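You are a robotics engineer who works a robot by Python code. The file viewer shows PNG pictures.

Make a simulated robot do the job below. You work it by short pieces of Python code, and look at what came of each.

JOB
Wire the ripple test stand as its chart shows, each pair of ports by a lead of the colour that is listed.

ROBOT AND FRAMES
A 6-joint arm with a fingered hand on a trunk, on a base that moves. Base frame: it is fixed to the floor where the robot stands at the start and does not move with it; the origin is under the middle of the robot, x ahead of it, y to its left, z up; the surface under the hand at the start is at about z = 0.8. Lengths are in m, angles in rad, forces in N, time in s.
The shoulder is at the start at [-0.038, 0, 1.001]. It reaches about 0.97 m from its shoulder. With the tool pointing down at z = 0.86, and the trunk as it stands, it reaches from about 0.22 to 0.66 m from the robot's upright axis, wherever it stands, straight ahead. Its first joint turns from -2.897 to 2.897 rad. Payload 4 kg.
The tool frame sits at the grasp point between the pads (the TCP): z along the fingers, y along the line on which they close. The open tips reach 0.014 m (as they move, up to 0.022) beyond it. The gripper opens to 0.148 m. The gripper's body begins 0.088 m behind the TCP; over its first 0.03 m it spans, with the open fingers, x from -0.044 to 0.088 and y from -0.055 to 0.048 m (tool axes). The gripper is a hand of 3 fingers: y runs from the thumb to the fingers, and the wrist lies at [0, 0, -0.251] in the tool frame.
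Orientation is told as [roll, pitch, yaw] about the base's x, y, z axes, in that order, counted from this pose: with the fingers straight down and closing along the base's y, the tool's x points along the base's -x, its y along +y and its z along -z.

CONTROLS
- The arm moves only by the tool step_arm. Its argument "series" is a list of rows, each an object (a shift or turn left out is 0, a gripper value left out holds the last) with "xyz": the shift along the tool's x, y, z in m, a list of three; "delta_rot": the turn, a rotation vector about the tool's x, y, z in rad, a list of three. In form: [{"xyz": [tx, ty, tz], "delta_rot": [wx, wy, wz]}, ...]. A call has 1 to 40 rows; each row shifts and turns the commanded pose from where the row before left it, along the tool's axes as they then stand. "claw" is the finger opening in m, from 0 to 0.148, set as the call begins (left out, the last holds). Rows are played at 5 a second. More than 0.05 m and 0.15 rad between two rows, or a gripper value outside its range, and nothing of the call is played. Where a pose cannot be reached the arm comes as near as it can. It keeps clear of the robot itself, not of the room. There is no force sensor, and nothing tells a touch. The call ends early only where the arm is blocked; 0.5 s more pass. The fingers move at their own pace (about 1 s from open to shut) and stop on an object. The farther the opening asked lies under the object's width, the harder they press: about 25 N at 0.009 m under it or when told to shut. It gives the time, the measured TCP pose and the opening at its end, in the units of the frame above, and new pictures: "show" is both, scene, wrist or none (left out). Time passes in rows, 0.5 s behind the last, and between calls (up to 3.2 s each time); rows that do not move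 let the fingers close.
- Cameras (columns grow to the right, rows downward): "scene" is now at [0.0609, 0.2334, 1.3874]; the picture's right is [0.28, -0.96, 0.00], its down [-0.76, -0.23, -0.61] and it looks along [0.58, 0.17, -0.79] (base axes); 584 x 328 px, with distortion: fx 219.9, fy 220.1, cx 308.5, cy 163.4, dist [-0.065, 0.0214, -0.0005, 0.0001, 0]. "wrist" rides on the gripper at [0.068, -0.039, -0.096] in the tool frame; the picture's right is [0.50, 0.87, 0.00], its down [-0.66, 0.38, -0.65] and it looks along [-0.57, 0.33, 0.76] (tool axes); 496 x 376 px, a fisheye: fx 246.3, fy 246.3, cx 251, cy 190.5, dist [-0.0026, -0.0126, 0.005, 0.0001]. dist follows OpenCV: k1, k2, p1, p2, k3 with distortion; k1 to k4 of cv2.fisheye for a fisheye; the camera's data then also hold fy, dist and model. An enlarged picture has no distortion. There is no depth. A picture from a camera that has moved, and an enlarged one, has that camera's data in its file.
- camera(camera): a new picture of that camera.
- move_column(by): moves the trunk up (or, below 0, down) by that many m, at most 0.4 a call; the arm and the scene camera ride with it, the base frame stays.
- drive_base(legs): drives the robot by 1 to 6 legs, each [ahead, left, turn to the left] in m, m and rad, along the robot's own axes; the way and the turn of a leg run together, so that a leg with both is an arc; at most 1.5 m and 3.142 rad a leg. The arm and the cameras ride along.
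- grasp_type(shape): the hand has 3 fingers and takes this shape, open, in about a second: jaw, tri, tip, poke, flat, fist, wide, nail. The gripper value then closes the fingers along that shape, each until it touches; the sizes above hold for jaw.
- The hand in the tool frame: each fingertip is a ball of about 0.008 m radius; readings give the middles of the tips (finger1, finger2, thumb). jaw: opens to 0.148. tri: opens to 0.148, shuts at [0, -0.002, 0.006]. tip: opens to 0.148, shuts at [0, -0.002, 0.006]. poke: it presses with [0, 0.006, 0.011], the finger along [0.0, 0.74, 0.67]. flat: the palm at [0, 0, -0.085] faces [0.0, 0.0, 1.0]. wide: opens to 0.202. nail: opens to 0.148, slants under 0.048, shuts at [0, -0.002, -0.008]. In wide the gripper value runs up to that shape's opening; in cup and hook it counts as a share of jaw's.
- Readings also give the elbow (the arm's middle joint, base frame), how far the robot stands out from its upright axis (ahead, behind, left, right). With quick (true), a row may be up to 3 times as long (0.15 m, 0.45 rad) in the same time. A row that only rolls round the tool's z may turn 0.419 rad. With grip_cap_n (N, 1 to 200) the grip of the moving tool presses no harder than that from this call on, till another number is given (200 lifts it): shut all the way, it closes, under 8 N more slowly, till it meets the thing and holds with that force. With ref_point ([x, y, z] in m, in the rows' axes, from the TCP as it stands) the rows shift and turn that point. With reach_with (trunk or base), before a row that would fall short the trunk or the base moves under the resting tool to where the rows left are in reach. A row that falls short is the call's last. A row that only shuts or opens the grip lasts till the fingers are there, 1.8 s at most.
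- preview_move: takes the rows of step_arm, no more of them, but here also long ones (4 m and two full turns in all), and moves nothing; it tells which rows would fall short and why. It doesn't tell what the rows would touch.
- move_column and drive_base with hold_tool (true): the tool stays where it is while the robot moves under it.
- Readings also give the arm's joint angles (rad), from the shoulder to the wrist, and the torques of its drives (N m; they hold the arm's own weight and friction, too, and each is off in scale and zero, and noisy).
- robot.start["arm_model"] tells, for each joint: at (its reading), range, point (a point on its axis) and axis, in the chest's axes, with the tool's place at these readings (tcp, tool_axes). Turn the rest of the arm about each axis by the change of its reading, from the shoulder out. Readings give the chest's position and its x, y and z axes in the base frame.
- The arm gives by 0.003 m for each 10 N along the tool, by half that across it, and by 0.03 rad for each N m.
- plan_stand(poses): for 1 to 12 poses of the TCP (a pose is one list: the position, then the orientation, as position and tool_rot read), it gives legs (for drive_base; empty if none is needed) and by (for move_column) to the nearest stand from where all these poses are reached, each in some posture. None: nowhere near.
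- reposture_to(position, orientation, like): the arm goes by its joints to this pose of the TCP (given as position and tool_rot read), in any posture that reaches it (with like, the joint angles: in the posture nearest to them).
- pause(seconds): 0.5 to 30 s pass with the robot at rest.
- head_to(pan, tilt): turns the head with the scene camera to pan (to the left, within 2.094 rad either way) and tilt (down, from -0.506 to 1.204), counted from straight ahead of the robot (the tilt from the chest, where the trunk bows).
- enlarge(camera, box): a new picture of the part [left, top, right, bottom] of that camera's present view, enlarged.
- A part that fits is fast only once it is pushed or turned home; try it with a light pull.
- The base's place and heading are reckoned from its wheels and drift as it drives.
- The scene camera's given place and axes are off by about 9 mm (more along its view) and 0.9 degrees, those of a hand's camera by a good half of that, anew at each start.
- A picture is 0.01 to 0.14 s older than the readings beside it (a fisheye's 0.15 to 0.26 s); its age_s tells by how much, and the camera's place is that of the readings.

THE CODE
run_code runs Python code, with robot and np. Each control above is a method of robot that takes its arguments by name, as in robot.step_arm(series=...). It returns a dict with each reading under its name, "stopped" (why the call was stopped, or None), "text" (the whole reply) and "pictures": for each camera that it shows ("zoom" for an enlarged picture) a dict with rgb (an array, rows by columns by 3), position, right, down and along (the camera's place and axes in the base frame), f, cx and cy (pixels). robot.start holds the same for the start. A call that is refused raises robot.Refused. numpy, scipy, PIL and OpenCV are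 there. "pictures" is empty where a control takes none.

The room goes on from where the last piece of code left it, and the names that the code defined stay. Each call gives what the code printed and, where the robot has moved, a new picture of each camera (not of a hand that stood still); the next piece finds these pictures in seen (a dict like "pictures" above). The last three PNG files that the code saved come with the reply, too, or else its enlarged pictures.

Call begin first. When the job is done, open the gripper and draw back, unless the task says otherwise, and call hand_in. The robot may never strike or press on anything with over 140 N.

Request:
begin()

```text
The code runs in /workdir/runs/start0.
clock: 0.0
position: [0.3253, 0.1201, 1.1278]
tool_rot: [0.001, -0.001, -0.001]
opening: 0.1478
shape: jaw
fingertips: [[0.0713, 0.0409, 0.005], [-0.0717, 0.0409, 0.0062], [-0.0008, -0.0816, 0.0057]]
joint angles: [-0.403, -0.197, 0.0, 1.686, -0.077, 1.471, -1.168]
joint torques: [-0.28, -8.34, -0.19, -7.23, -0.09, -0.05, 0.03]
elbow: [0.0043, -0.0128, 1.3747]
trunk travel left (down, up): [-0.15, 0.167]
robot x, y, heading: [0.0008, -0.0022, -0.002]
stands out: [0.407, 0.316, 0.354, 0.26]
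chest position: [-0.0685, 0.0, 1.0068]
chest axes: [[0.9806, 0.0, -0.196], [0.0, 1.0, 0.0], [0.196, 0.0, 0.9806]]
head pan, tilt: [0.288, 0.916]
at 0 s; pictures: scene, wrist
```

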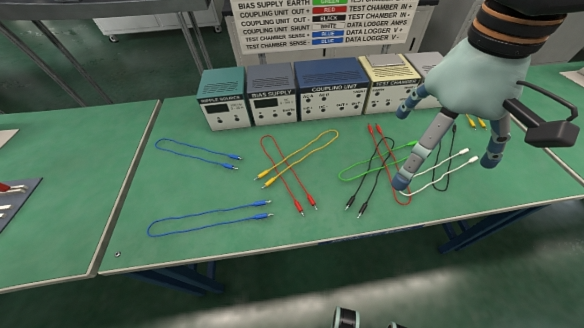

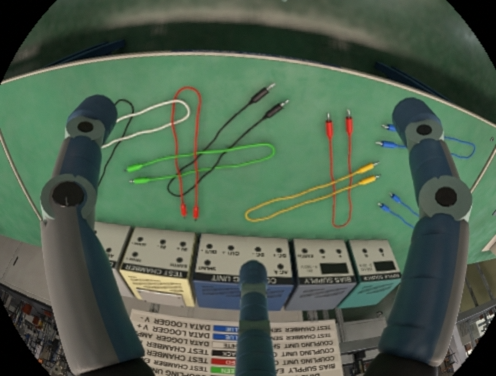

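```python
import json
print(robot.start.keys())
print(robot.start['arm_model'])
r=robot.head_to(pan=0.15,tilt=0.5)
print(r['text'])
print({k:v for k,v in r['pictures']['scene'].items() if k!='rgb'})
```

```text
dict_keys(['stopped', 'text', 'clock', 'position', 'tool_rot', 'opening', 'shape', 'fingertips', 'joint angles', 'joint torques', 'elbow', 'trunk travel left (down, up)', 'robot x, y, heading', 'stands out', 'chest position', 'chest axes', 'head pan, tilt', 'pictures', 'arm_model'])
{'at': [-0.40265, -0.19687, 0.0, 1.68616, -0.07732, 1.47044, -1.16745], 'range': [[-2.86234, 2.86234], [-1.46608, 2.05949], [0.0, 0.0], [0.03491, 2.56563], [-2.86234, 2.86234], [-2.00713, 2.00713], [-3.00197, 3.00197]], 'point': [[0.03, 0.0, -0.1675], [0.03, 0.0, 0.0], [0.0098, -0.0086, 0.1101], [-0.0031, -0.0141, 0.3746], [0.0955, 0.0279, 0.4215], [0.311, 0.1197, 0.4406], [0.3247, 0.1197, 0.372]], 'axis': [[0.0, 0.0, -1.0], [-0.3919, 0.92, 0.0], [0.0, 0.0, 0.0], [-0.3919, 0.92, 0.0], [0.917, 0.3906, 0.0814], [-0.3849, 0.9197, -0.077], [0.1962, 0.0001, -0.9806]], 'slides': [False, False, False, False, False, False, False], 'tcp': [0.3602, 0.1197, 0.1948], 'tool_axes': [[-0.9806, 0.0, -0.1962], [0.0, 1.0, 0.0001], [0.1962, 0.0001, -0.9806]]}
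clock: 1.3
position: [0.3253, 0.1201, 1.1278]
tool_rot: [0.001, -0.001, -0.001]
opening: 0.1478
shape: jaw
fingertips: [[0.0713, 0.0409, 0.005], [-0.0717, 0.0409, 0.0062], [-0.0008, -0.0816, 0.0057]]
joint angles: [-0.403, -0.197, 0.0, 1.686, -0.077, 1.471, -1.168]
joint torques: [-0.57, -8.19, -0.02, -6.78, -0.11, -0.08, 0.02]
elbow: [0.0043, -0.0128, 1.3747]
trunk travel left (down, up): [-0.15, 0.167]
robot x, y, heading: [0.0008, -0.0022, -0.002]
stands out: [0.407, 0.316, 0.329, 0.26]
chest position: [-0.0685, 0.0, 1.0068]
chest axes: [[0.9806, 0.0, -0.196], [0.0, 1.0, 0.0], [0.196, 0.0, 0.9806]]
head pan, tilt: [0.15, 0.501]
{'position': array([0.0829, 0.2253, 1.4264]), 'right': array([ 0.1498, -0.9887,  0.    ]), 'down': array([-0.4741, -0.0718, -0.8776]), 'along': array([ 0.8677,  0.1315, -0.4795]), 'f': 219.9, 'cx': 308.5, 'cy': 163.4, 'fy': 220.1, 'dist': array([-0.065 ,  0.0214, -0.0005,  0.0001,  0.    ]), 'model': 'radial', 'age_s': 0.024}
at 1 s; pictures: scene, wrist
```

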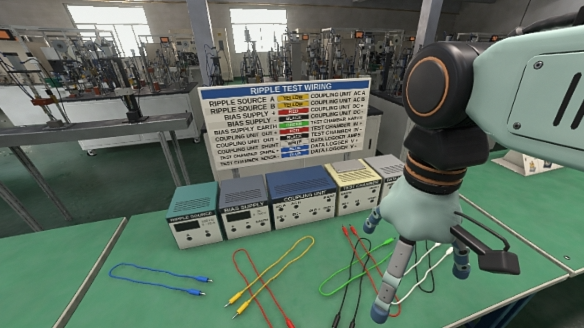

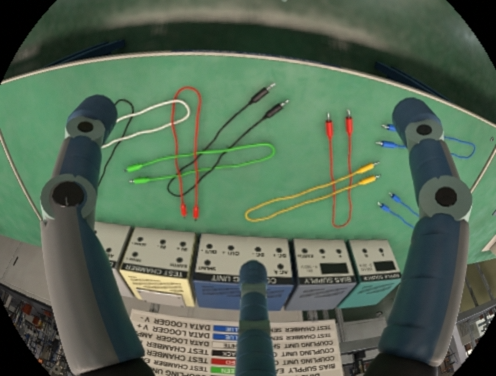

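```python
from PIL import Image
import cv2
def save(p,name,scale=1):
    im=Image.fromarray(p['rgb'] if isinstance(p,dict) else p)
    if scale!=1: im=im.resize((int(im.width*scale),int(im.height*scale)),Image.LANCZOS)
    im.save(name)
z=robot.enlarge(camera='scene',box=[190,75,380,180]);save(z['pictures']['zoom'],'a.png')
print({k:v for k,v in z['pictures']['zoom'].items() if k!='rgb'}, z['pictures']['zoom']['rgb'].shape)
z=robot.enlarge(camera='scene',box=[160,170,290,255]);save(z['pictures']['zoom'],'b.png')
z=robot.enlarge(camera='scene',box=[265,150,405,235]);save(z['pictures']['zoom'],'c.png')
```

```text
{'position': array([0.0829, 0.2253, 1.4264]), 'right': array([ 0.1498, -0.9887,  0.    ]), 'down': array([-0.4741, -0.0718, -0.8776]), 'along': array([ 0.8677,  0.1315, -0.4795]), 'f': 660.7, 'cx': 365.5, 'cy': 274.3, 'age_s': 0.024} (327, 584, 3)
at 1 s; pictures: a.png, b.png, c.png
```

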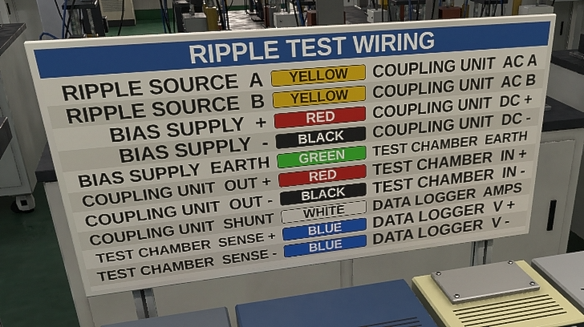

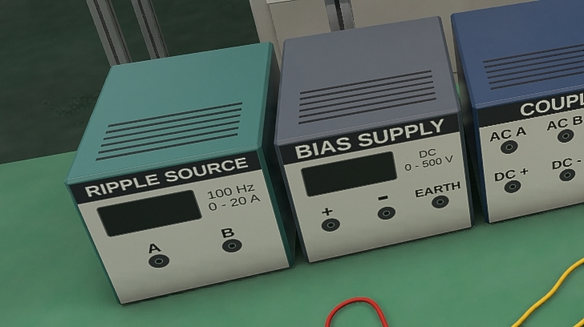

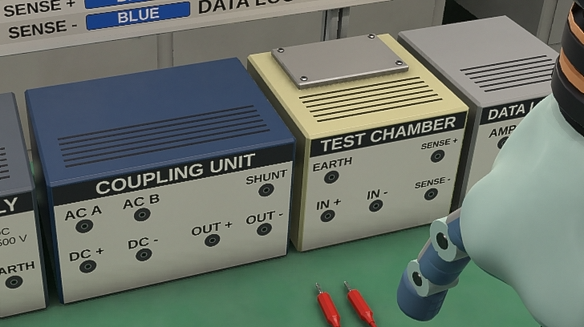

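```python
from scipy.spatial.transform import Rotation as Rot
R0=np.diag([-1.,1,-1])
def rpy2R(rpy): return Rot.from_euler('xyz',rpy).as_matrix()@R0
def R2rpy(R): return Rot.from_matrix(R@R0.T).as_euler('xyz')
def camR(p): return np.stack([p['right'],p['down'],p['along']],1)
def orth(R):
    u,s,vt=np.linalg.svd(R); return u@vt
def rays(p,uv):
    uv=np.atleast_2d(np.array(uv,float))
    K=np.array([[p['f'],0,p['cx']],[0,p.get('fy',p['f']),p['cy']],[0,0,1]])
    m=p.get('model')
    if m is None: xy=(uv-[p['cx'],p['cy']])/p['f']; d=np.c_[xy,np.ones(len(xy))]
    elif m=='radial':
        xy=cv2.undistortPointsIter(uv.reshape(-1,1,2),K,np.array(p['dist']),None,None,(3,100,1e-9)).reshape(-1,2); d=np.c_[xy,np.ones(len(xy))]
    else:
        q=(uv-[p['cx'],p['cy']])/[p['f'],p.get('fy',p['f'])]; td=np.linalg.norm(q,axis=1); k=p['dist']; t=td.copy()
        for i in range(20): t=td/(1+k[0]*t**2+k[1]*t**4+k[2]*t**6+k[3]*t**8)
        d=np.c_[q/np.maximum(td,1e-9)[:,None]*np.sin(t)[:,None],np.cos(t)]
    d=d/np.linalg.norm(d,axis=1)[:,None]
    return d@orth(camR(p)).T
def proj(p,X):
    X=np.atleast_2d(np.array(X,float)); c=(X-p['position'])@orth(camR(p))
    m=p.get('model'); f=np.array([p['f'],p.get('fy',p['f'])]); cc=np.array([p['cx'],p['cy']])
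    if m is None: return c[:,:2]/c[:,2:]*f+cc
    if m=='radial':
        x=c[:,0]/c[:,2];y=c[:,1]/c[:,2];r2=x*x+y*y;k1,k2,p1,p2,k3=p['dist'];g=1+k1*r2+k2*r2**2+k3*r2**3
        return np.c_[x*g+2*p1*x*y+p2*(r2+2*x*x),y*g+p1*(r2+2*y*y)+2*p2*x*y]*f+cc
    r=np.linalg.norm(c[:,:2],axis=1);t=np.arctan2(r,c[:,2]);k=p['dist'];td=t*(1+k[0]*t**2+k[1]*t**4+k[2]*t**6+k[3]*t**8)
    return c[:,:2]/np.maximum(r,1e-12)[:,None]*td[:,None]*f+cc
def onz(p,uv,z=0.8):
    d=rays(p,uv); t=(z-p['position'][2])/d[:,2]; return p['position']+d*t[:,None]
np.set_printoptions(precision=4,suppress=True,linewidth=160)
s0=robot.start['pictures']['scene'];w0=robot.start['pictures']['wrist']
print({k:v for k,v in w0.items() if k!='rgb'})
print(onz(s0,[[211,131],[250,127],[254,126],[298,122],[301,122],[361,115],[365,114],[412,109],[100,273],[545,205],[160,100],[240,158],[270,203],[318,209],[468,150]]))
print(onz(w0,[[353,238],[290,237],[200,232],[130,227],[388,128],[350,112],[250,55]]))
```

```text
{'position': array([0.2559, 0.0798, 1.2233]), 'right': array([-0.5   ,  0.866 ,  0.0011]), 'down': array([0.6555, 0.3777, 0.6539]), 'along': array([ 0.5659,  0.3277, -0.7566]), 'f': 246.3, 'cx': 251.0, 'cy': 190.5, 'fy': 246.3, 'dist': array([-0.0026, -0.0126,  0.005 ,  0.0001]), 'model': 'fisheye', 'age_s': 0.208}
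[[ 0.5378  0.7666  0.8   ]
 [ 0.5999  0.63    0.8   ]
 [ 0.6095  0.6174  0.8   ]
 [ 0.6793  0.4596  0.8   ]
 [ 0.6826  0.4483  0.8   ]
 [ 0.7932  0.2265  0.8   ]
 [ 0.8044  0.2116  0.8   ]
 [ 0.8972  0.0227  0.8   ]
 [ 0.0095  0.7672  0.8   ]
 [ 0.5448 -0.3804  0.8   ]
 [ 0.6482  1.1039  0.8   ]
 [ 0.449   0.5951  0.8   ]
 [ 0.319   0.4291  0.8   ]
 [ 0.3409  0.2874  0.8   ]
 [ 0.7174 -0.1787  0.8   ]]
[[0.5828 0.6207 0.8   ]
 [0.6665 0.4428 0.8   ]
 [0.7721 0.2173 0.8   ]
 [0.8695 0.0286 0.8   ]
 [0.2803 0.4248 0.8   ]
 [0.3053 0.3282 0.8   ]
 [0.3163 0.1133 0.8   ]]
at 1 s; pictures: none, as the robot has not moved
```

```python
import time,datetime
r=robot.head_to(pan=0.45,tilt=1.2);save(r['pictures']['scene'],'a.png',2)
r=robot.head_to(pan=-0.5,tilt=1.0);save(r['pictures']['scene'],'b.png',2)
print(r['text'])
```

```text
clock: 4.4
position: [0.3253, 0.1201, 1.1278]
tool_rot: [0.001, -0.001, -0.001]
opening: 0.1478
shape: jaw
fingertips: [[0.0713, 0.0409, 0.005], [-0.0717, 0.0409, 0.0062], [-0.0008, -0.0816, 0.0057]]
joint angles: [-0.403, -0.197, 0.0, 1.686, -0.077, 1.471, -1.168]
joint torques: [-0.19, -8.28, 0.06, -7.01, -0.11, -0.11, 0.0]
elbow: [0.0043, -0.0128, 1.3747]
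trunk travel left (down, up): [-0.15, 0.167]
robot x, y, heading: [0.0008, -0.0022, -0.002]
stands out: [0.407, 0.316, 0.353, 0.26]
chest position: [-0.0685, 0.0, 1.0068]
chest axes: [[0.9806, 0.0, -0.196], [0.0, 1.0, 0.0], [0.196, 0.0, 0.9806]]
head pan, tilt: [-0.501, 1.0]
at 4 s; pictures: scene, wrist, a.png, b.png
```

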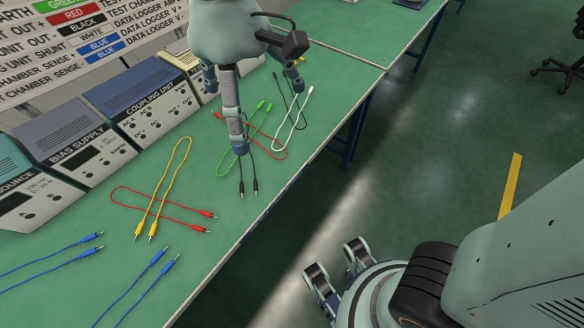

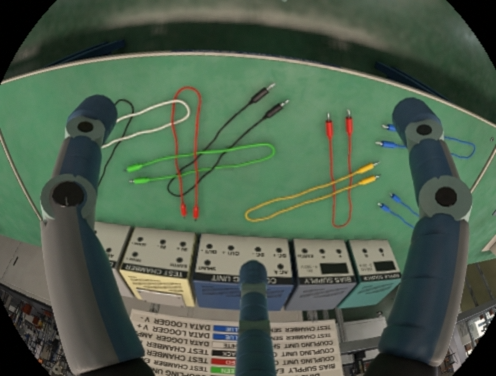

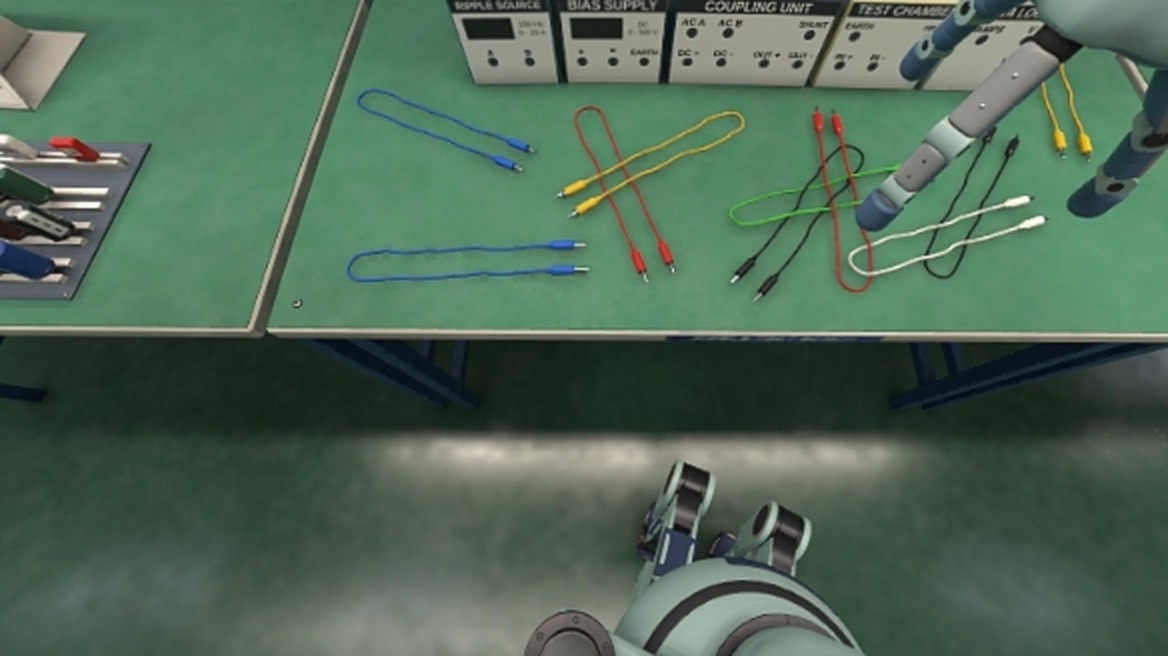

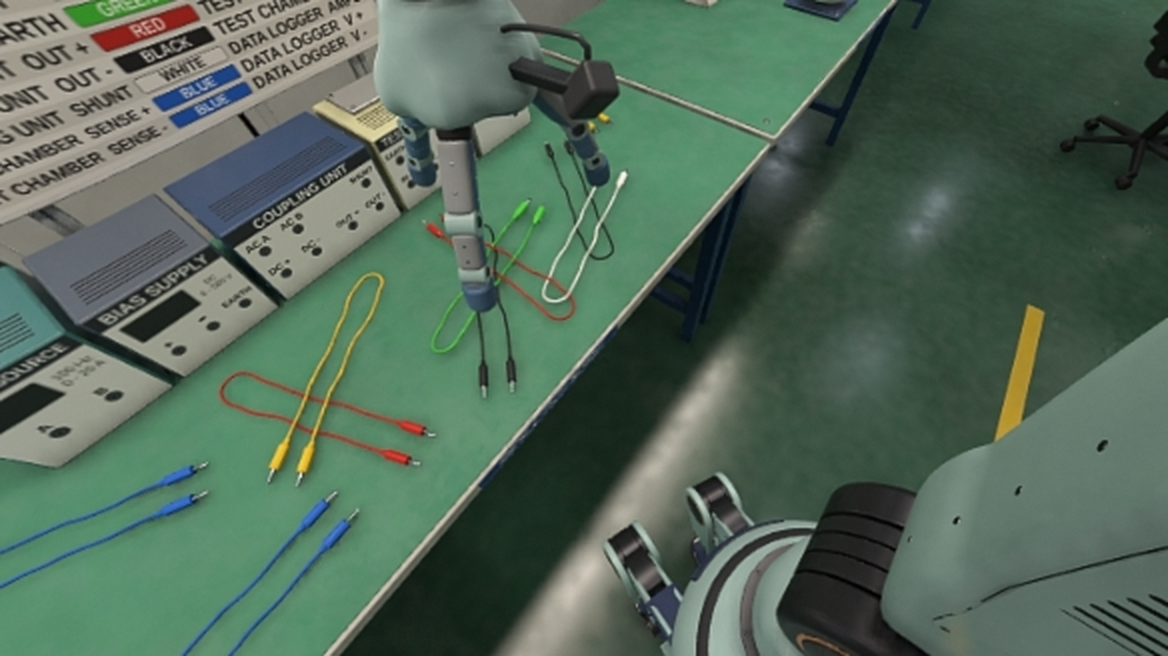

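```python
S={}
def upd(r):
    S['r']=r; S['p']=np.array(r['position'],float); S['R']=rpy2R(r['tool_rot']); S['q']=np.array(r['joint angles']); S['o']=r['opening']
    if r.get('stopped'): print('STOPPED:',r['stopped'])
    return r
r=upd(robot.drive_base(legs=[[0,0,0.45]]))
print(r['text'])
r=upd(robot.head_to(pan=0.0,tilt=0.9))
```

```text
clock: 6.2
position: [0.237, 0.2505, 1.1277]
tool_rot: [0.0, 0.0, 0.458]
opening: 0.1478
shape: jaw
fingertips: [[0.0713, 0.0409, 0.005], [-0.0717, 0.0409, 0.0062], [-0.0008, -0.0816, 0.0057]]
joint angles: [-0.403, -0.197, 0.0, 1.686, -0.077, 1.471, -1.168]
joint torques: [0.09, -8.66, -0.15, -6.73, 0.01, -0.1, -0.02]
elbow: [0.0091, -0.0124, 1.3747]
trunk travel left (down, up): [-0.15, 0.167]
robot x, y, heading: [0.0019, -0.005, 0.461]
stands out: [0.407, 0.316, 0.353, 0.26]
chest position: [-0.0601, -0.0299, 1.0063]
chest axes: [[0.879, 0.4346, -0.1961], [-0.4432, 0.8964, -0.0001], [0.1757, 0.087, 0.9806]]
head pan, tilt: [-0.501, 1.0]
at 8 s; pictures: scene, wrist
```

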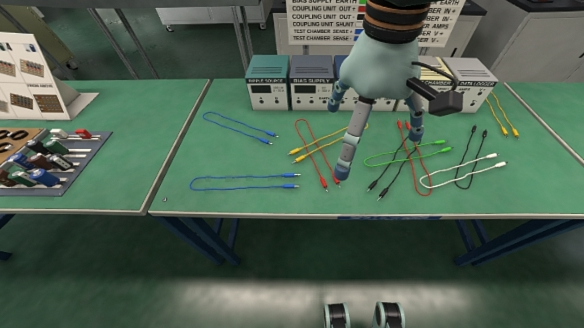

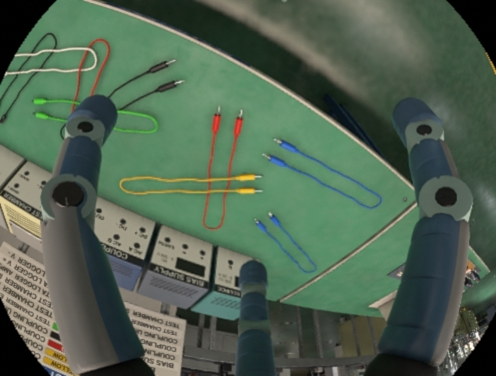

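```python
Z=[{"xyz":[0,0,0]}]
def tile(ims,cols,scale=1):
    ims=[i['rgb'] if isinstance(i,dict) else i for i in ims]
    h=max(i.shape[0] for i in ims);w=max(i.shape[1] for i in ims)
    rows=(len(ims)+cols-1)//cols
    out=np.zeros((rows*h,cols*w,3),np.uint8)
    for k,i in enumerate(ims): out[(k//cols)*h:(k//cols)*h+i.shape[0],(k%cols)*w:(k%cols)*w+i.shape[1]]=i
    return out
ims=[];ws=[]
for sh in ['jaw','tip','nail']:
    r=upd(robot.grasp_type(shape=sh))
    for o in [0.06,0.04,0.03,0.02,0.01,0.0]:
        r=upd(robot.step_arm(series=Z*2,claw=o,show='both'))
        print(sh,o,r['opening'],r['fingertips'])
        if o in (0.03,0.01):
            ws.append(r['pictures']['wrist'])
            ims.append(robot.enlarge(camera='scene',box=[300,30,480,200])['pictures']['zoom'])
save(tile(ims,3),'a.png');save(tile(ws,3),'b.png')
```

```text
jaw 0.06 0.0587 [[0.0321, 0.0189, 0.0057], [-0.0323, 0.0194, 0.0063], [0.0006, -0.0382, 0.0059]]
jaw 0.04 0.0395 [[0.0235, 0.0135, 0.0058], [-0.0243, 0.0132, 0.006], [-0.0002, -0.0281, 0.0056]]
jaw 0.03 0.0285 [[0.0176, 0.0099, 0.0046], [-0.0167, 0.0097, 0.0045], [-0.0001, -0.021, 0.0049]]
jaw 0.02 0.0181 [[0.0144, 0.0079, 0.0058], [-0.0145, 0.0083, 0.0061], [-0.0001, -0.0167, 0.0062]]
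jaw 0.01 0.0084 [[0.0098, 0.0058, 0.0064], [-0.0093, 0.0059, 0.0057], [0.0007, -0.0119, 0.0057]]
jaw 0.0 0.0 [[0.005, 0.0028, 0.0057], [-0.0046, 0.0032, 0.0054], [0.0005, -0.0063, 0.0042]]
tip 0.06 0.0588 [[0.0325, 0.0187, 0.0062], [-0.0324, 0.019, 0.0063], [0.0, -0.0384, 0.0058]]
tip 0.04 0.0408 [[0.0243, 0.0135, 0.0056], [-0.0241, 0.014, 0.0044], [0.0003, -0.0267, 0.0056]]
tip 0.03 0.0286 [[0.0181, 0.0097, 0.0052], [-0.0187, 0.0114, 0.0057], [0.0007, -0.0223, 0.0066]]
tip 0.02 0.0204 [[0.0152, 0.0087, 0.0068], [-0.0148, 0.0091, 0.0058], [0.0004, -0.0181, 0.0064]]
tip 0.01 0.0094 [[0.011, 0.006, 0.006], [-0.0109, 0.0061, 0.0054], [0.0001, -0.0129, 0.0046]]
tip 0.0 0.0002 [[0.0053, 0.0032, 0.0064], [-0.0049, 0.0038, 0.006], [-0.0001, -0.0053, 0.0049]]
nail 0.06 0.0588 [[0.033, 0.0184, -0.0006], [-0.0324, 0.0191, -0.001], [-0.0006, -0.0378, -0.0013]]
nail 0.04 0.0399 [[0.0238, 0.014, -0.0079], [-0.024, 0.0141, -0.0079], [0.0002, -0.0279, -0.0075]]
nail 0.03 0.0294 [[0.0189, 0.0114, -0.0077], [-0.0199, 0.0109, -0.0086], [0.0001, -0.0241, -0.008]]
nail 0.02 0.0189 [[0.0165, 0.0096, -0.008], [-0.0154, 0.0089, -0.008], [0.0001, -0.0183, -0.008]]
nail 0.01 0.0102 [[0.0116, 0.0066, -0.0091], [-0.0108, 0.0063, -0.0077], [0.0002, -0.0133, -0.009]]
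nail 0.0 0.0 [[0.0073, 0.0031, -0.0092], [-0.0053, 0.0028, -0.0091], [-0.0003, -0.0059, -0.0091]]
at 35 s; pictures: scene, wrist, a.png, b.png
```

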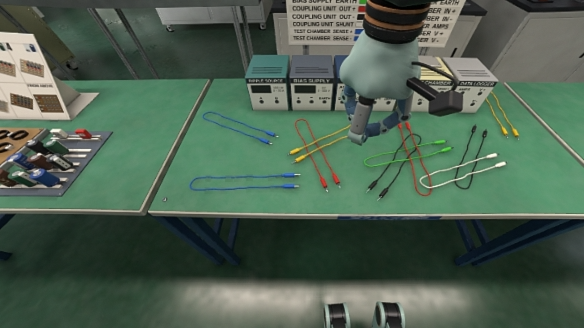

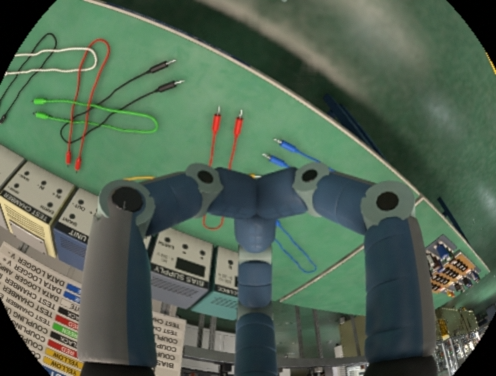

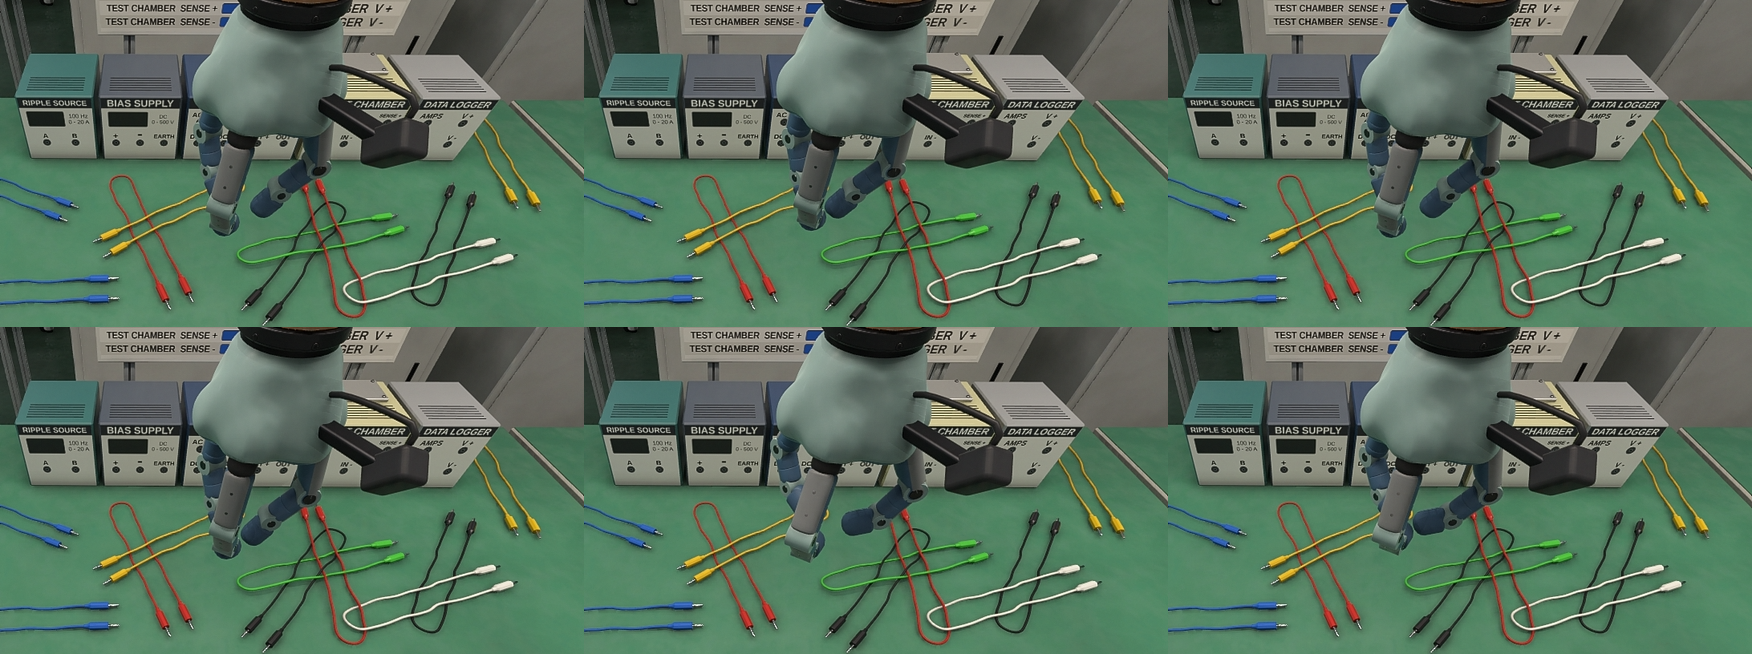

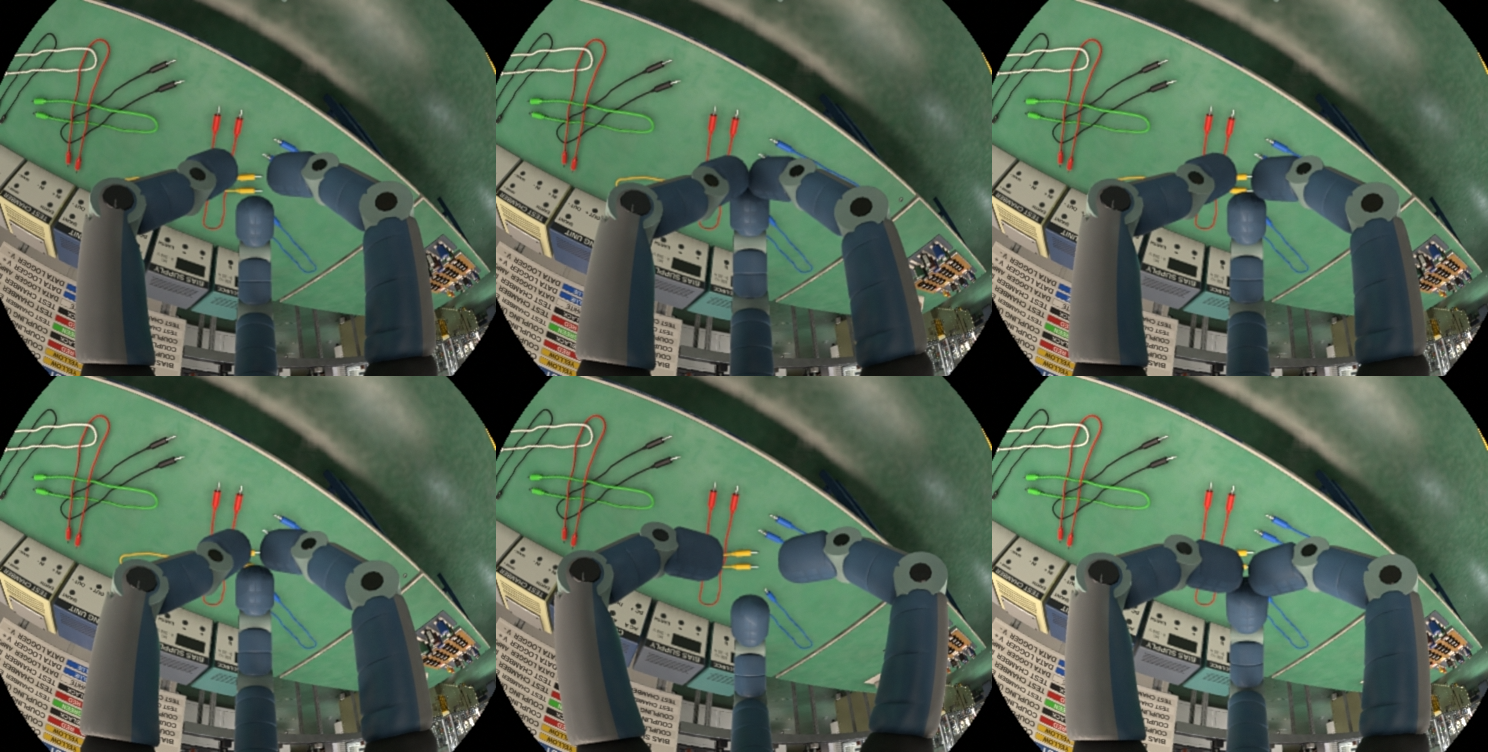

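```python
r=upd(robot.grasp_type(shape='jaw'))
r=upd(robot.step_arm(series=Z*3,claw=0.012,show='both'))
print(r['fingertips'])
w=r['pictures']['wrist']
def tocam_tool(p,pos=None,R=None):
    pos=S['p'] if pos is None else pos; R=S['R'] if R is None else R
    q=dict(p); q['position']=R.T@(p['position']-pos)
    for k in ('right','down','along'): q[k]=R.T@p[k]
    return q
wt=tocam_tool(w); print({k:v for k,v in wt.items() if k!='rgb'})
save(w,'a.png',3)
z=robot.enlarge(camera='wrist',box=[190,90,290,165])['pictures']['zoom'];save(z,'b.png',2)
print({k:v for k,v in z.items() if k!='rgb'},z['rgb'].shape)
z2=robot.enlarge(camera='scene',box=[250,160,347,214])['pictures']['zoom'];save(z2,'c.png',2)
print({k:v for k,v in z2.items() if k!='rgb'},z2['rgb'].shape)
```

```text
[[0.0122, 0.0064, 0.0059], [-0.0122, 0.0069, 0.0057], [0.0004, -0.0148, 0.0066]]
{'position': array([ 0.0679, -0.0407, -0.0958]), 'right': array([ 0.5013,  0.8652, -0.0004]), 'down': array([-0.6555,  0.3795, -0.6529]), 'along': array([-0.5647,  0.3276,  0.7575]), 'f': 246.3, 'cx': 251.0, 'cy': 190.5, 'fy': 246.3, 'dist': array([-0.0026, -0.0126,  0.005 ,  0.0001]), 'model': 'fisheye', 'age_s': 0.207}
{'position': array([0.194 , 0.184 , 1.2236]), 'right': array([-0.8322,  0.5544,  0.0004]), 'down': array([0.4202, 0.6302, 0.6529]), 'along': array([ 0.3617,  0.5435, -0.7575]), 'f': 1132.6, 'cx': 304.0, 'cy': 557.4, 'age_s': 0.207} (496, 496, 3)
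{'position': array([-0.0346,  0.2173,  1.3888]), 'right': array([ 0.4446, -0.8957,  0.    ]), 'down': array([-0.7012, -0.348 , -0.6223]), 'along': array([ 0.5574,  0.2766, -0.7828]), 'f': 1314.2, 'cx': 352.6, 'cy': 21.2, 'age_s': 0.043} (327, 584, 3)
at 40 s; pictures: scene, wrist, a.png, b.png, c.png
```

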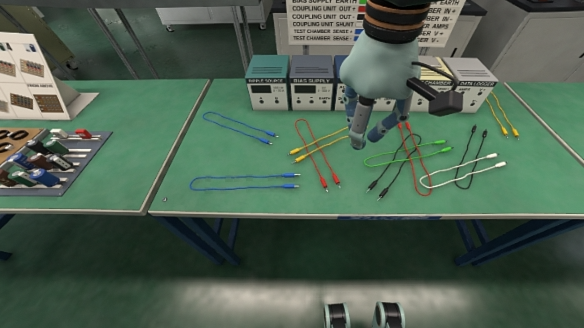

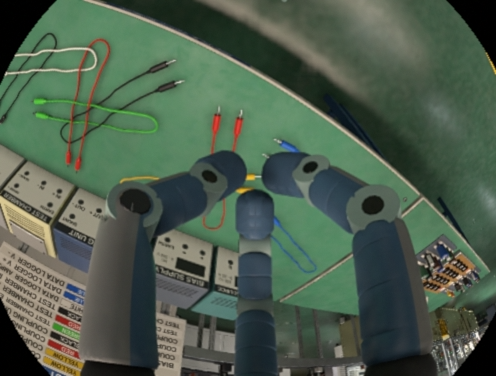

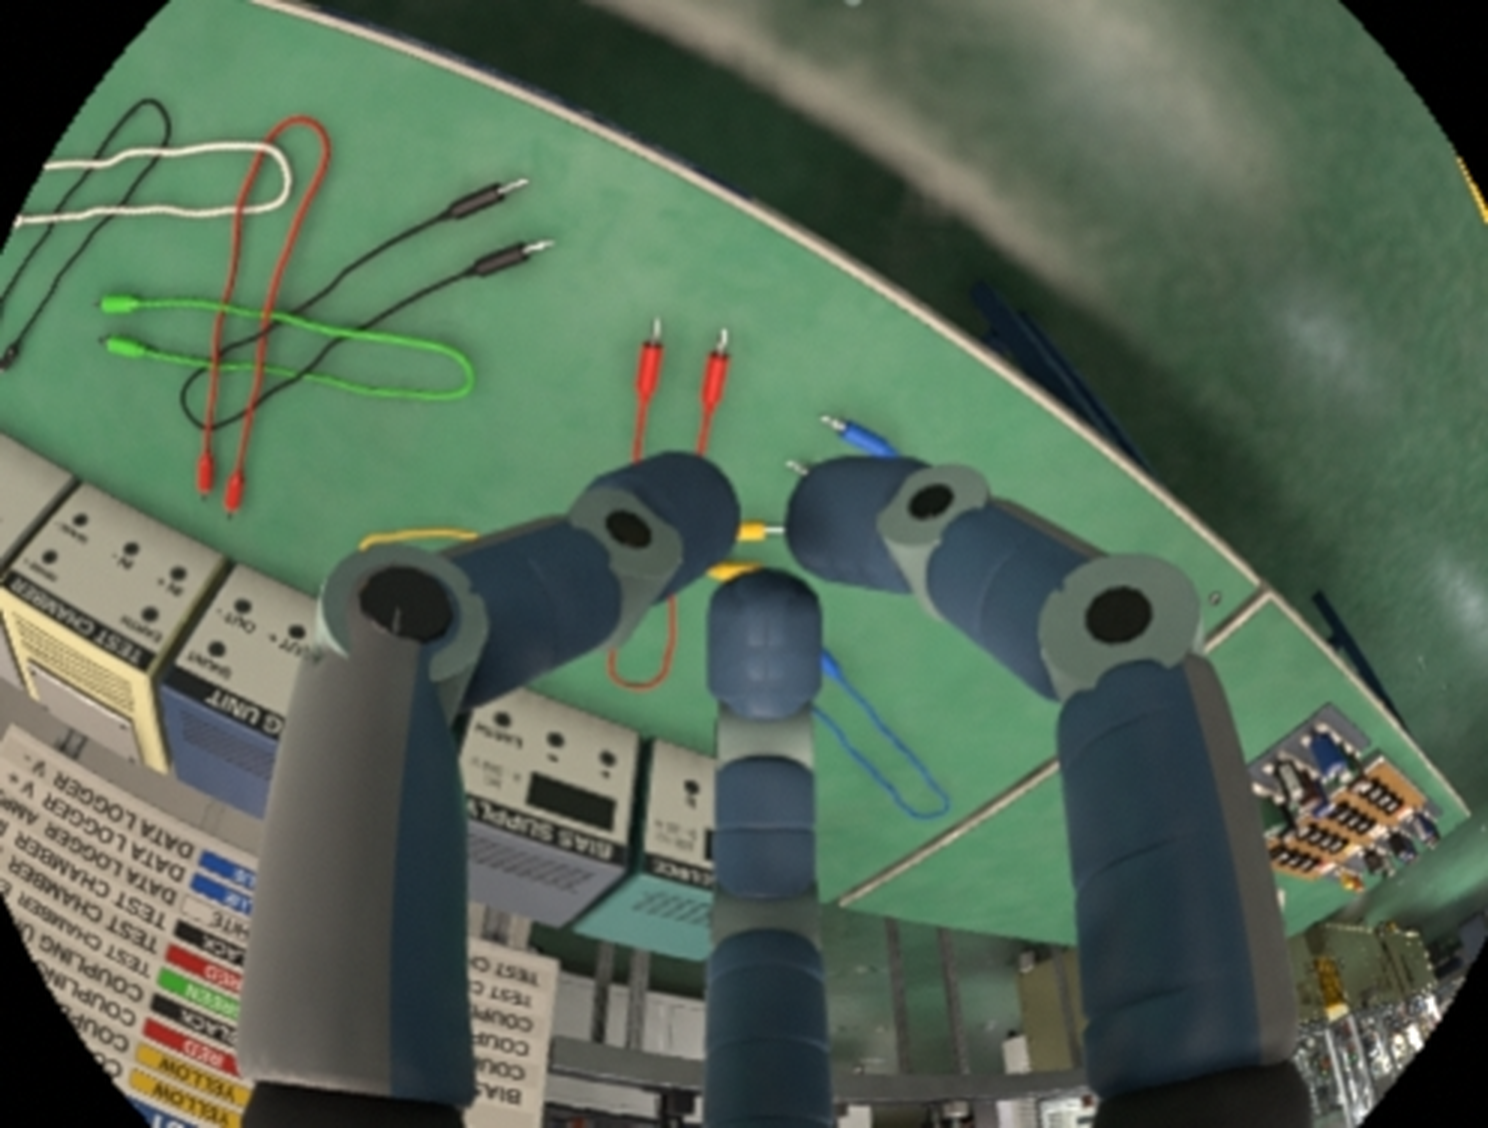

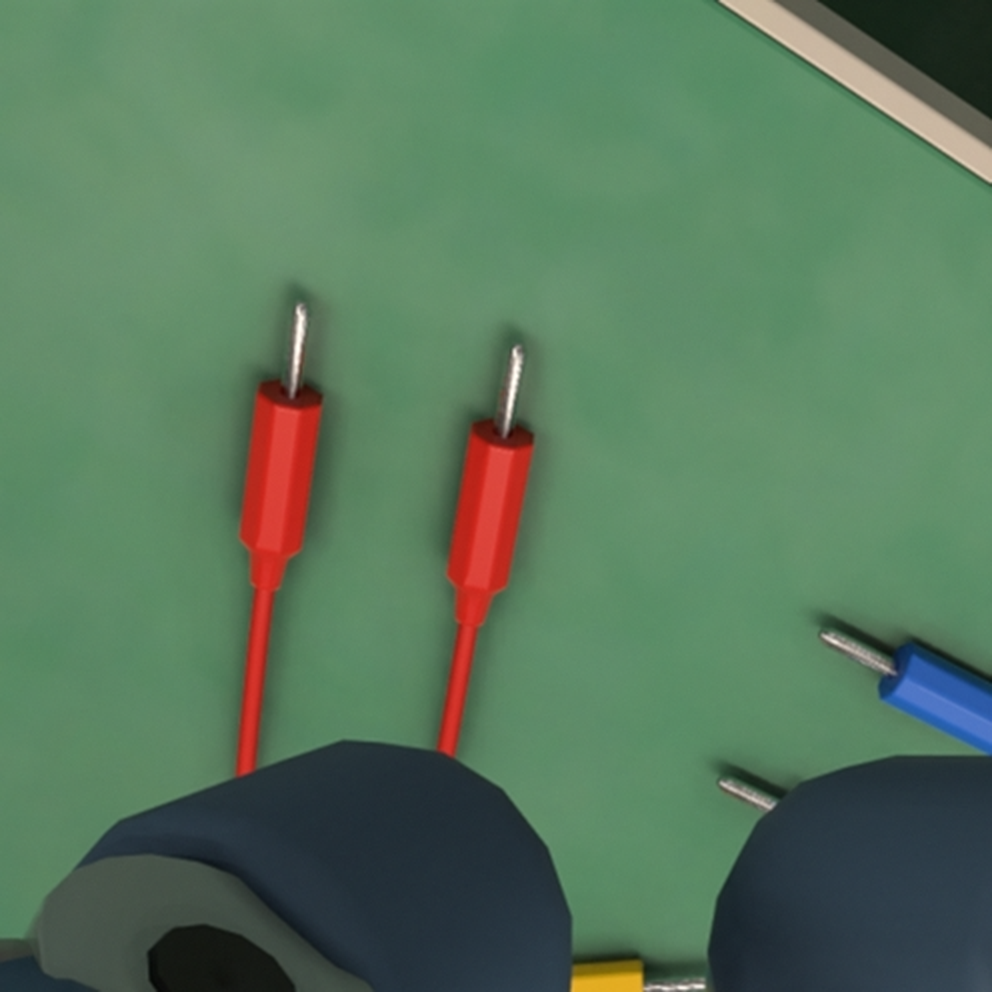

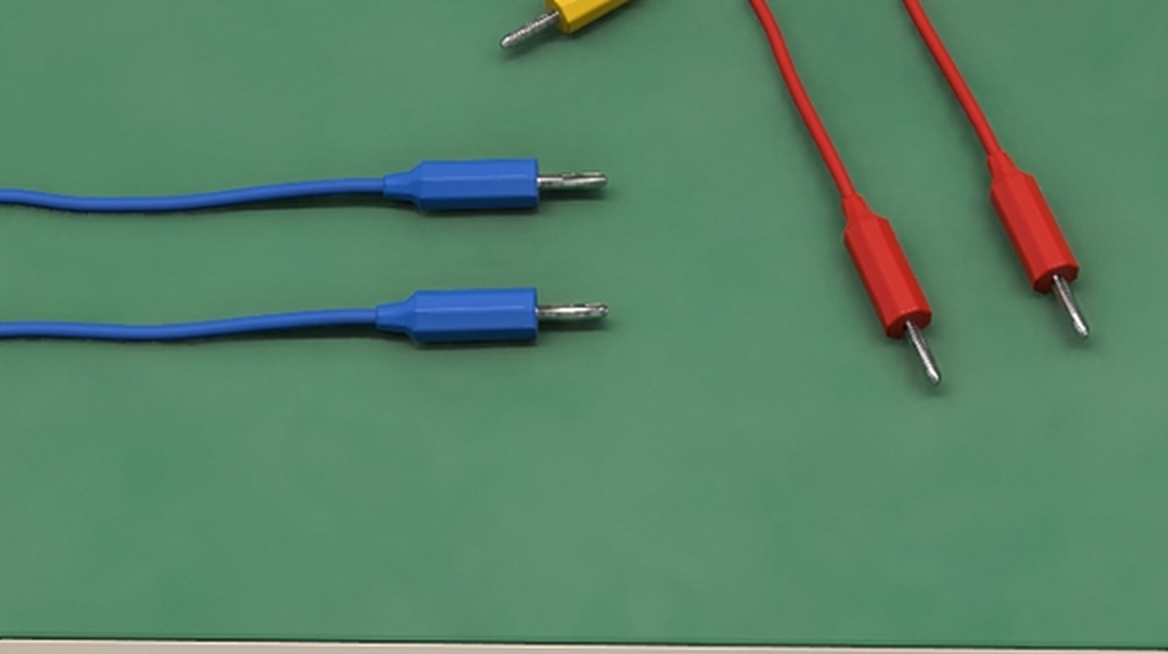

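```python
P=onz(z2,np.array([[607,310],[537,312],[415,316],[378,318],[480,288],[480,342],[570,303],[570,320]])/2,0.807)
print(P); print(np.linalg.norm(np.diff(P,axis=0),axis=1))
P=onz(z,np.array([[302,303],[291,395],[271,545],[265,590],[250,470],[313,476]])/2,0.807)
print(P); print(np.linalg.norm(np.diff(P,axis=0),axis=1))
# finger joints
def onplane(p,uv,n,d):
    r=rays(p,uv); t=(d-p['position']@n)/(r@n); return p['position']+r*t[:,None]
n1=np.array([0.5,-0.866,0]); e1=np.array([0.866,0.5,0])
X=onplane(wt,np.array([[1118,614],[930,501]])/3,n1,0.009); print(np.c_[X@e1,X[:,2]])
X=onplane(wt,np.array([[1120,555],[1200,610],[1190,660],[1300,1060],[1090,1090],[1060,700],[786,525],[850,457],[880,590]])/3,n1,0.0); print(np.c_[X@e1,X[:,2]])
X=onplane(wt,np.array([[404,604],[628,528]])/3,np.array([1.,0,0]),0.009); print(X)
```

```text
[[0.2882 0.4062 0.807 ]
 [0.2795 0.4223 0.807 ]
 [0.2642 0.4502 0.807 ]
 [0.2594 0.4586 0.807 ]
 [0.2794 0.4393 0.807 ]
 [0.2648 0.4311 0.807 ]
 [0.2858 0.4159 0.807 ]
 [0.2811 0.4134 0.807 ]]
[0.0183 0.0318 0.0096 0.0277 0.0167 0.0259 0.0053]
[[0.3299 0.286  0.807 ]
 [0.3428 0.2987 0.807 ]
 [0.3657 0.3207 0.807 ]
 [0.373  0.3277 0.807 ]
 [0.359  0.3061 0.807 ]
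 [0.3496 0.3139 0.807 ]]
[0.0181 0.0318 0.0101 0.0257 0.0122]
[[ 0.0466 -0.0466]
 [ 0.0311 -0.0167]]
[[ 0.0515 -0.0306]
 [ 0.0569 -0.0436]
 [ 0.0531 -0.0493]
 [ 0.0495 -0.0929]
 [ 0.0314 -0.0891]
 [ 0.0378 -0.0476]
 [ 0.0052  0.0052]
 [ 0.0188  0.0166]
 [ 0.0194 -0.0192]]
[[ 0.009  -0.0474 -0.0456]
 [ 0.009  -0.0256 -0.0191]]
at 40 s; pictures: none, as the robot has not moved
```

```python
AM=robot.start['arm_model']
q0=np.array(AM['at']);JP=np.array(AM['point']);JA=np.array(AM['axis']);QR=np.array(AM['range'])
JA=JA/np.maximum(np.linalg.norm(JA,axis=1),1e-9)[:,None]
TA=np.array(AM['tool_axes']).T
def rv(v): return Rot.from_rotvec(v).as_matrix()
def chest(r=None):
    r=S['r'] if r is None else r
    return np.array(r['chest position']),orth(np.array(r['chest axes']).T)
def fk(q,ch=None,full=False):
    cp,cR=chest() if ch is None else ch
    R=cR.copy();t=cp.copy();pts=[];axs=[]
    for i in range(7):
        pts.append(R@JP[i]+t);axs.append(R@JA[i])
        Ri=rv(JA[i]*(q[i]-q0[i])); t=t+R@(JP[i]-Ri@JP[i]); R=R@Ri
    p=R@np.array(AM['tcp'])+t; Rt=orth(R@TA)
    return (p,Rt,np.array(pts),np.array(axs)) if full else (p,Rt)
idx=[0,1,3,4,5,6]
def ik(p,R,qi,ch=None,it=60):
    q=np.array(qi,float)
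    for k in range(it):
        pp,RR,pts,axs=fk(q,ch,True)
        e=np.r_[p-pp,Rot.from_matrix(R@RR.T).as_rotvec()*0.3]
        if np.linalg.norm(e)<1e-5: break
        J=np.array([np.r_[np.cross(axs[i],pp-pts[i]),axs[i]*0.3] for i in idx]).T
        dq=J.T@np.linalg.solve(J@J.T+1e-5*np.eye(6),e)
        dq*=min(1,0.4/np.abs(dq).max()); q[idx]+=dq
    return q,np.linalg.norm(e)
p,R=fk(S['q']);print(p,S['p'],Rot.from_matrix(R@S['R'].T).as_rotvec())
def rows_to(p0,Ra,p1,Rb,step=0.04,rstep=0.13):
    w=Rot.from_matrix(Ra.T@Rb).as_rotvec()
    n=int(max(1,np.ceil(np.linalg.norm(p1-p0)/step),np.ceil(np.linalg.norm(w)/rstep)))
    rows=[];R=Ra
    for k in range(n):
        rows.append({'xyz':(R.T@(p1-p0)/n).tolist(),'delta_rot':(w/n).tolist()}); R=R@rv(w/n)
    return rows
HW=0.461
def Rz(a): return rv([0,0,a])
RW=Rz(HW); TW=np.zeros(3)   # base = RW @ w + TW
def toB(w): return np.array(w)@RW.T+TW
def toW(b): return (np.array(b)-TW)@RW
def pW(): return toW(S['p'])
def RWt(): return RW.T@S['R']
def path(wps,claw=None,show='none',step=0.04,rstep=0.13,**kw):
    rows=[];p,R=S['p'],S['R']
    for (pw,Rw) in wps:
        p1,R1=toB(pw),RW@Rw; rows+=rows_to(p,R,p1,R1,step,rstep); p,R=p1,R1
    while rows:
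        a=dict(series=rows[:40],show=show if len(rows)<=40 else 'none',**kw)
        if claw is not None: a['claw']=claw
        r=upd(robot.step_arm(**a)); rows=rows[40:]
        if r['stopped']: break
    S['err']=(np.linalg.norm(S['p']-p),np.linalg.norm(Rot.from_matrix(R@S['R'].T).as_rotvec()))
    return r
def go(pw,Rw,**kw): return path([(np.array(pw,float),Rw)],**kw)
def st():
    print('W',pW(),'q',S['q'],'o',S['o'],'err',np.round(S.get('err',0),4))
r=go([0.33,-0.2,1.25],R0,claw=0.14,show='both');st()
print(r['text'])
```

```text
[0.2374 0.2509 1.1268] [0.2369 0.2505 1.1278] [0.0002 0.0003 0.0023]
W [ 0.332  -0.2002  1.2488] q [ 0.649  0.002  0.     1.107  0.127  1.873 -2.173] o 0.1398 err [0.0023 0.0037]
clock: 41.8
position: [0.3864, -0.0316, 1.2488]
tool_rot: [0.003, -0.002, 0.462]
opening: 0.1398
shape: jaw
fingertips: [[0.0667, 0.039, 0.0057], [-0.0667, 0.0383, 0.0059], [-0.0002, -0.0785, 0.0059]]
joint angles: [0.649, 0.002, 0.0, 1.107, 0.127, 1.873, -2.173]
joint torques: [0.79, -10.97, -0.16, -5.93, -0.11, -0.21, 0.03]
elbow: [0.0692, 0.0078, 1.3611]
joints allow a turn about the tool's z of: [5.061, -0.698]
trunk travel left (down, up): [-0.15, 0.167]
robot x, y, heading: [0.0019, -0.005, 0.461]
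stands out: [0.412, 0.316, 0.335, 0.288]
chest position: [-0.0602, -0.03, 1.0063]
chest axes: [[0.8789, 0.4349, -0.1959], [-0.4436, 0.8962, -0.0001], [0.1756, 0.087, 0.9806]]
head pan, tilt: [0.002, 0.899]
at 42 s; pictures: scene, wrist
```

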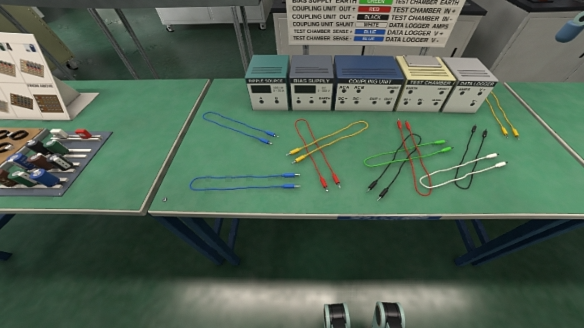

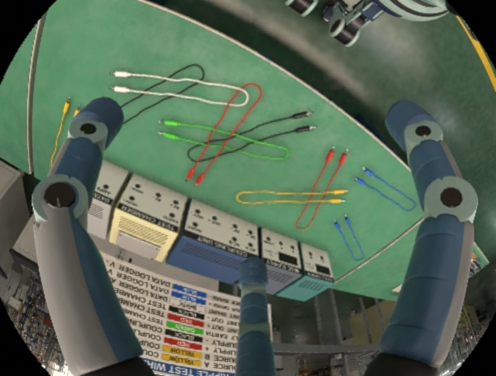

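```python
def camW(p):
    q=dict(p); q['position']=toW(p['position'])
    for k in ('right','down','along'): q[k]=RW.T@p[k]
    return q
def zoom(cam,box): return camW(robot.enlarge(camera=cam,box=[float(b) for b in box])['pictures']['zoom'])
def cam(c): return camW(robot.camera(camera=c)['pictures'][c])
def warp(pics,G):
    H,Wd=G.shape[:2]; out=np.zeros((H,Wd,3),np.uint8); best=np.full((H,Wd),-1.)
    for p in pics:
        uv=proj(p,G.reshape(-1,3)).reshape(H,Wd,2).astype(np.float32)
        h,w=p['rgb'].shape[:2]
        m=np.minimum(np.minimum(uv[...,0],w-1-uv[...,0]),np.minimum(uv[...,1],h-1-uv[...,1]))
        m[((G-p['position'])@p['along'])<=0]=-1
        im=cv2.remap(p['rgb'],uv[...,0],uv[...,1],cv2.INTER_CUBIC)
        k=(m>best)&(m>=0); out[k]=im[k]; best[k]=m[k]
    return out
def topmap(pics,x0=0.3,x1=1.05,y0=-0.75,y1=0.75,res=0.001,z=0.804,grid=0.1):
    xs=np.arange(x1,x0,-res);ys=np.arange(y1,y0,-res)
    G=np.stack(np.broadcast_arrays(xs[:,None],ys[None,:],z),-1)
    im=warp(pics,G)
    if grid:
        for x in np.arange(np.ceil(x0/grid)*grid,x1,grid):
            r=int(round((x1-x)/res)); cv2.putText(im,'%.2f'%x,(2,r+4),0,0.4,(255,255,255),1)
            for y in np.arange(np.ceil(y0/grid)*grid,y1,grid):
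                c=int(round((y1-y)/res)); cv2.drawMarker(im,(c,r),(255,255,255),0,5,1)
        for y in np.arange(np.ceil(y0/grid)*grid,y1,grid):
            c=int(round((y1-y)/res)); cv2.putText(im,'%.2f'%y,(c-15,im.shape[0]-4),0,0.4,(255,255,255),1)
    return im
def frontmap(pics,x=0.818,y0=-0.6,y1=0.5,z0=0.79,z1=0.96,res=0.0006):
    zs=np.arange(z1,z0,-res);ys=np.arange(y1,y0,-res)
    G=np.stack(np.broadcast_arrays(x,ys[None,:],zs[:,None]),-1)
    return warp(pics,G)
pics=[]
for l in range(150,540,110):
    for t in (50,105,160):
        pics.append(zoom('scene',[l,t,l+122,t+68]))
save(topmap(pics),'a.png'); save(frontmap(pics),'b.png')
pics0=pics
```

```text
Traceback (most recent call last):
  File "code10", line 37, in <module>
    pics.append(zoom('scene',[l,t,l+122,t+68]))
                ~~~~^^^^^^^^^^^^^^^^^^^^^^^^^^
  File "code10", line 6, in zoom
    def zoom(cam,box): return camW(robot.enlarge(camera=cam,box=[float(b) for b in box])['pictures']['zoom'])
                                   ~~~~~~~~~~~~~^^^^^^^^^^^^^^^^^^^^^^^^^^^^^^^^^^^^^^^^
Refused: 602.0 is not a number from 0 to 584
at 42 s; pictures: 054_zoom.png, 055_zoom.png, 056_zoom.png
```

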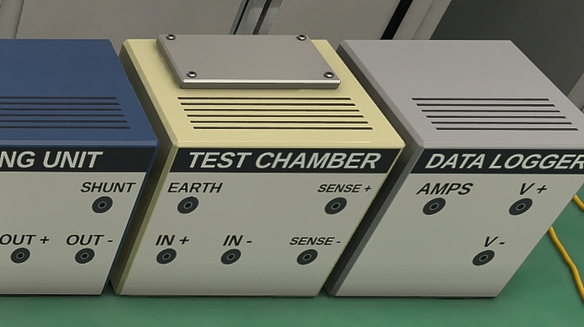

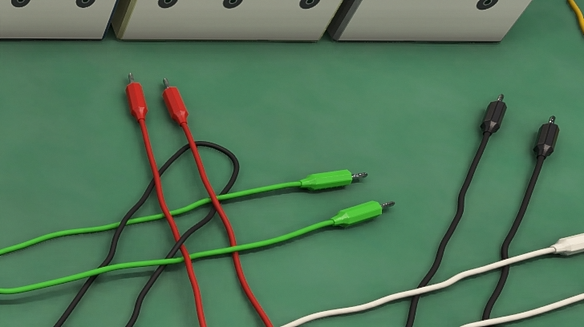

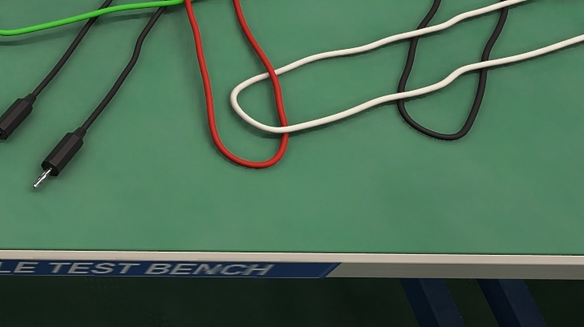

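```python
pics=[]
for l in (150,255,360,460):
    for t in (50,105,160):
        pics.append(zoom('scene',[l,t,l+122,t+68]))
save(topmap(pics),'a.png'); save(frontmap(pics),'b.png')
pics0=pics
```

```text
at 42 s; pictures: a.png, b.png
```

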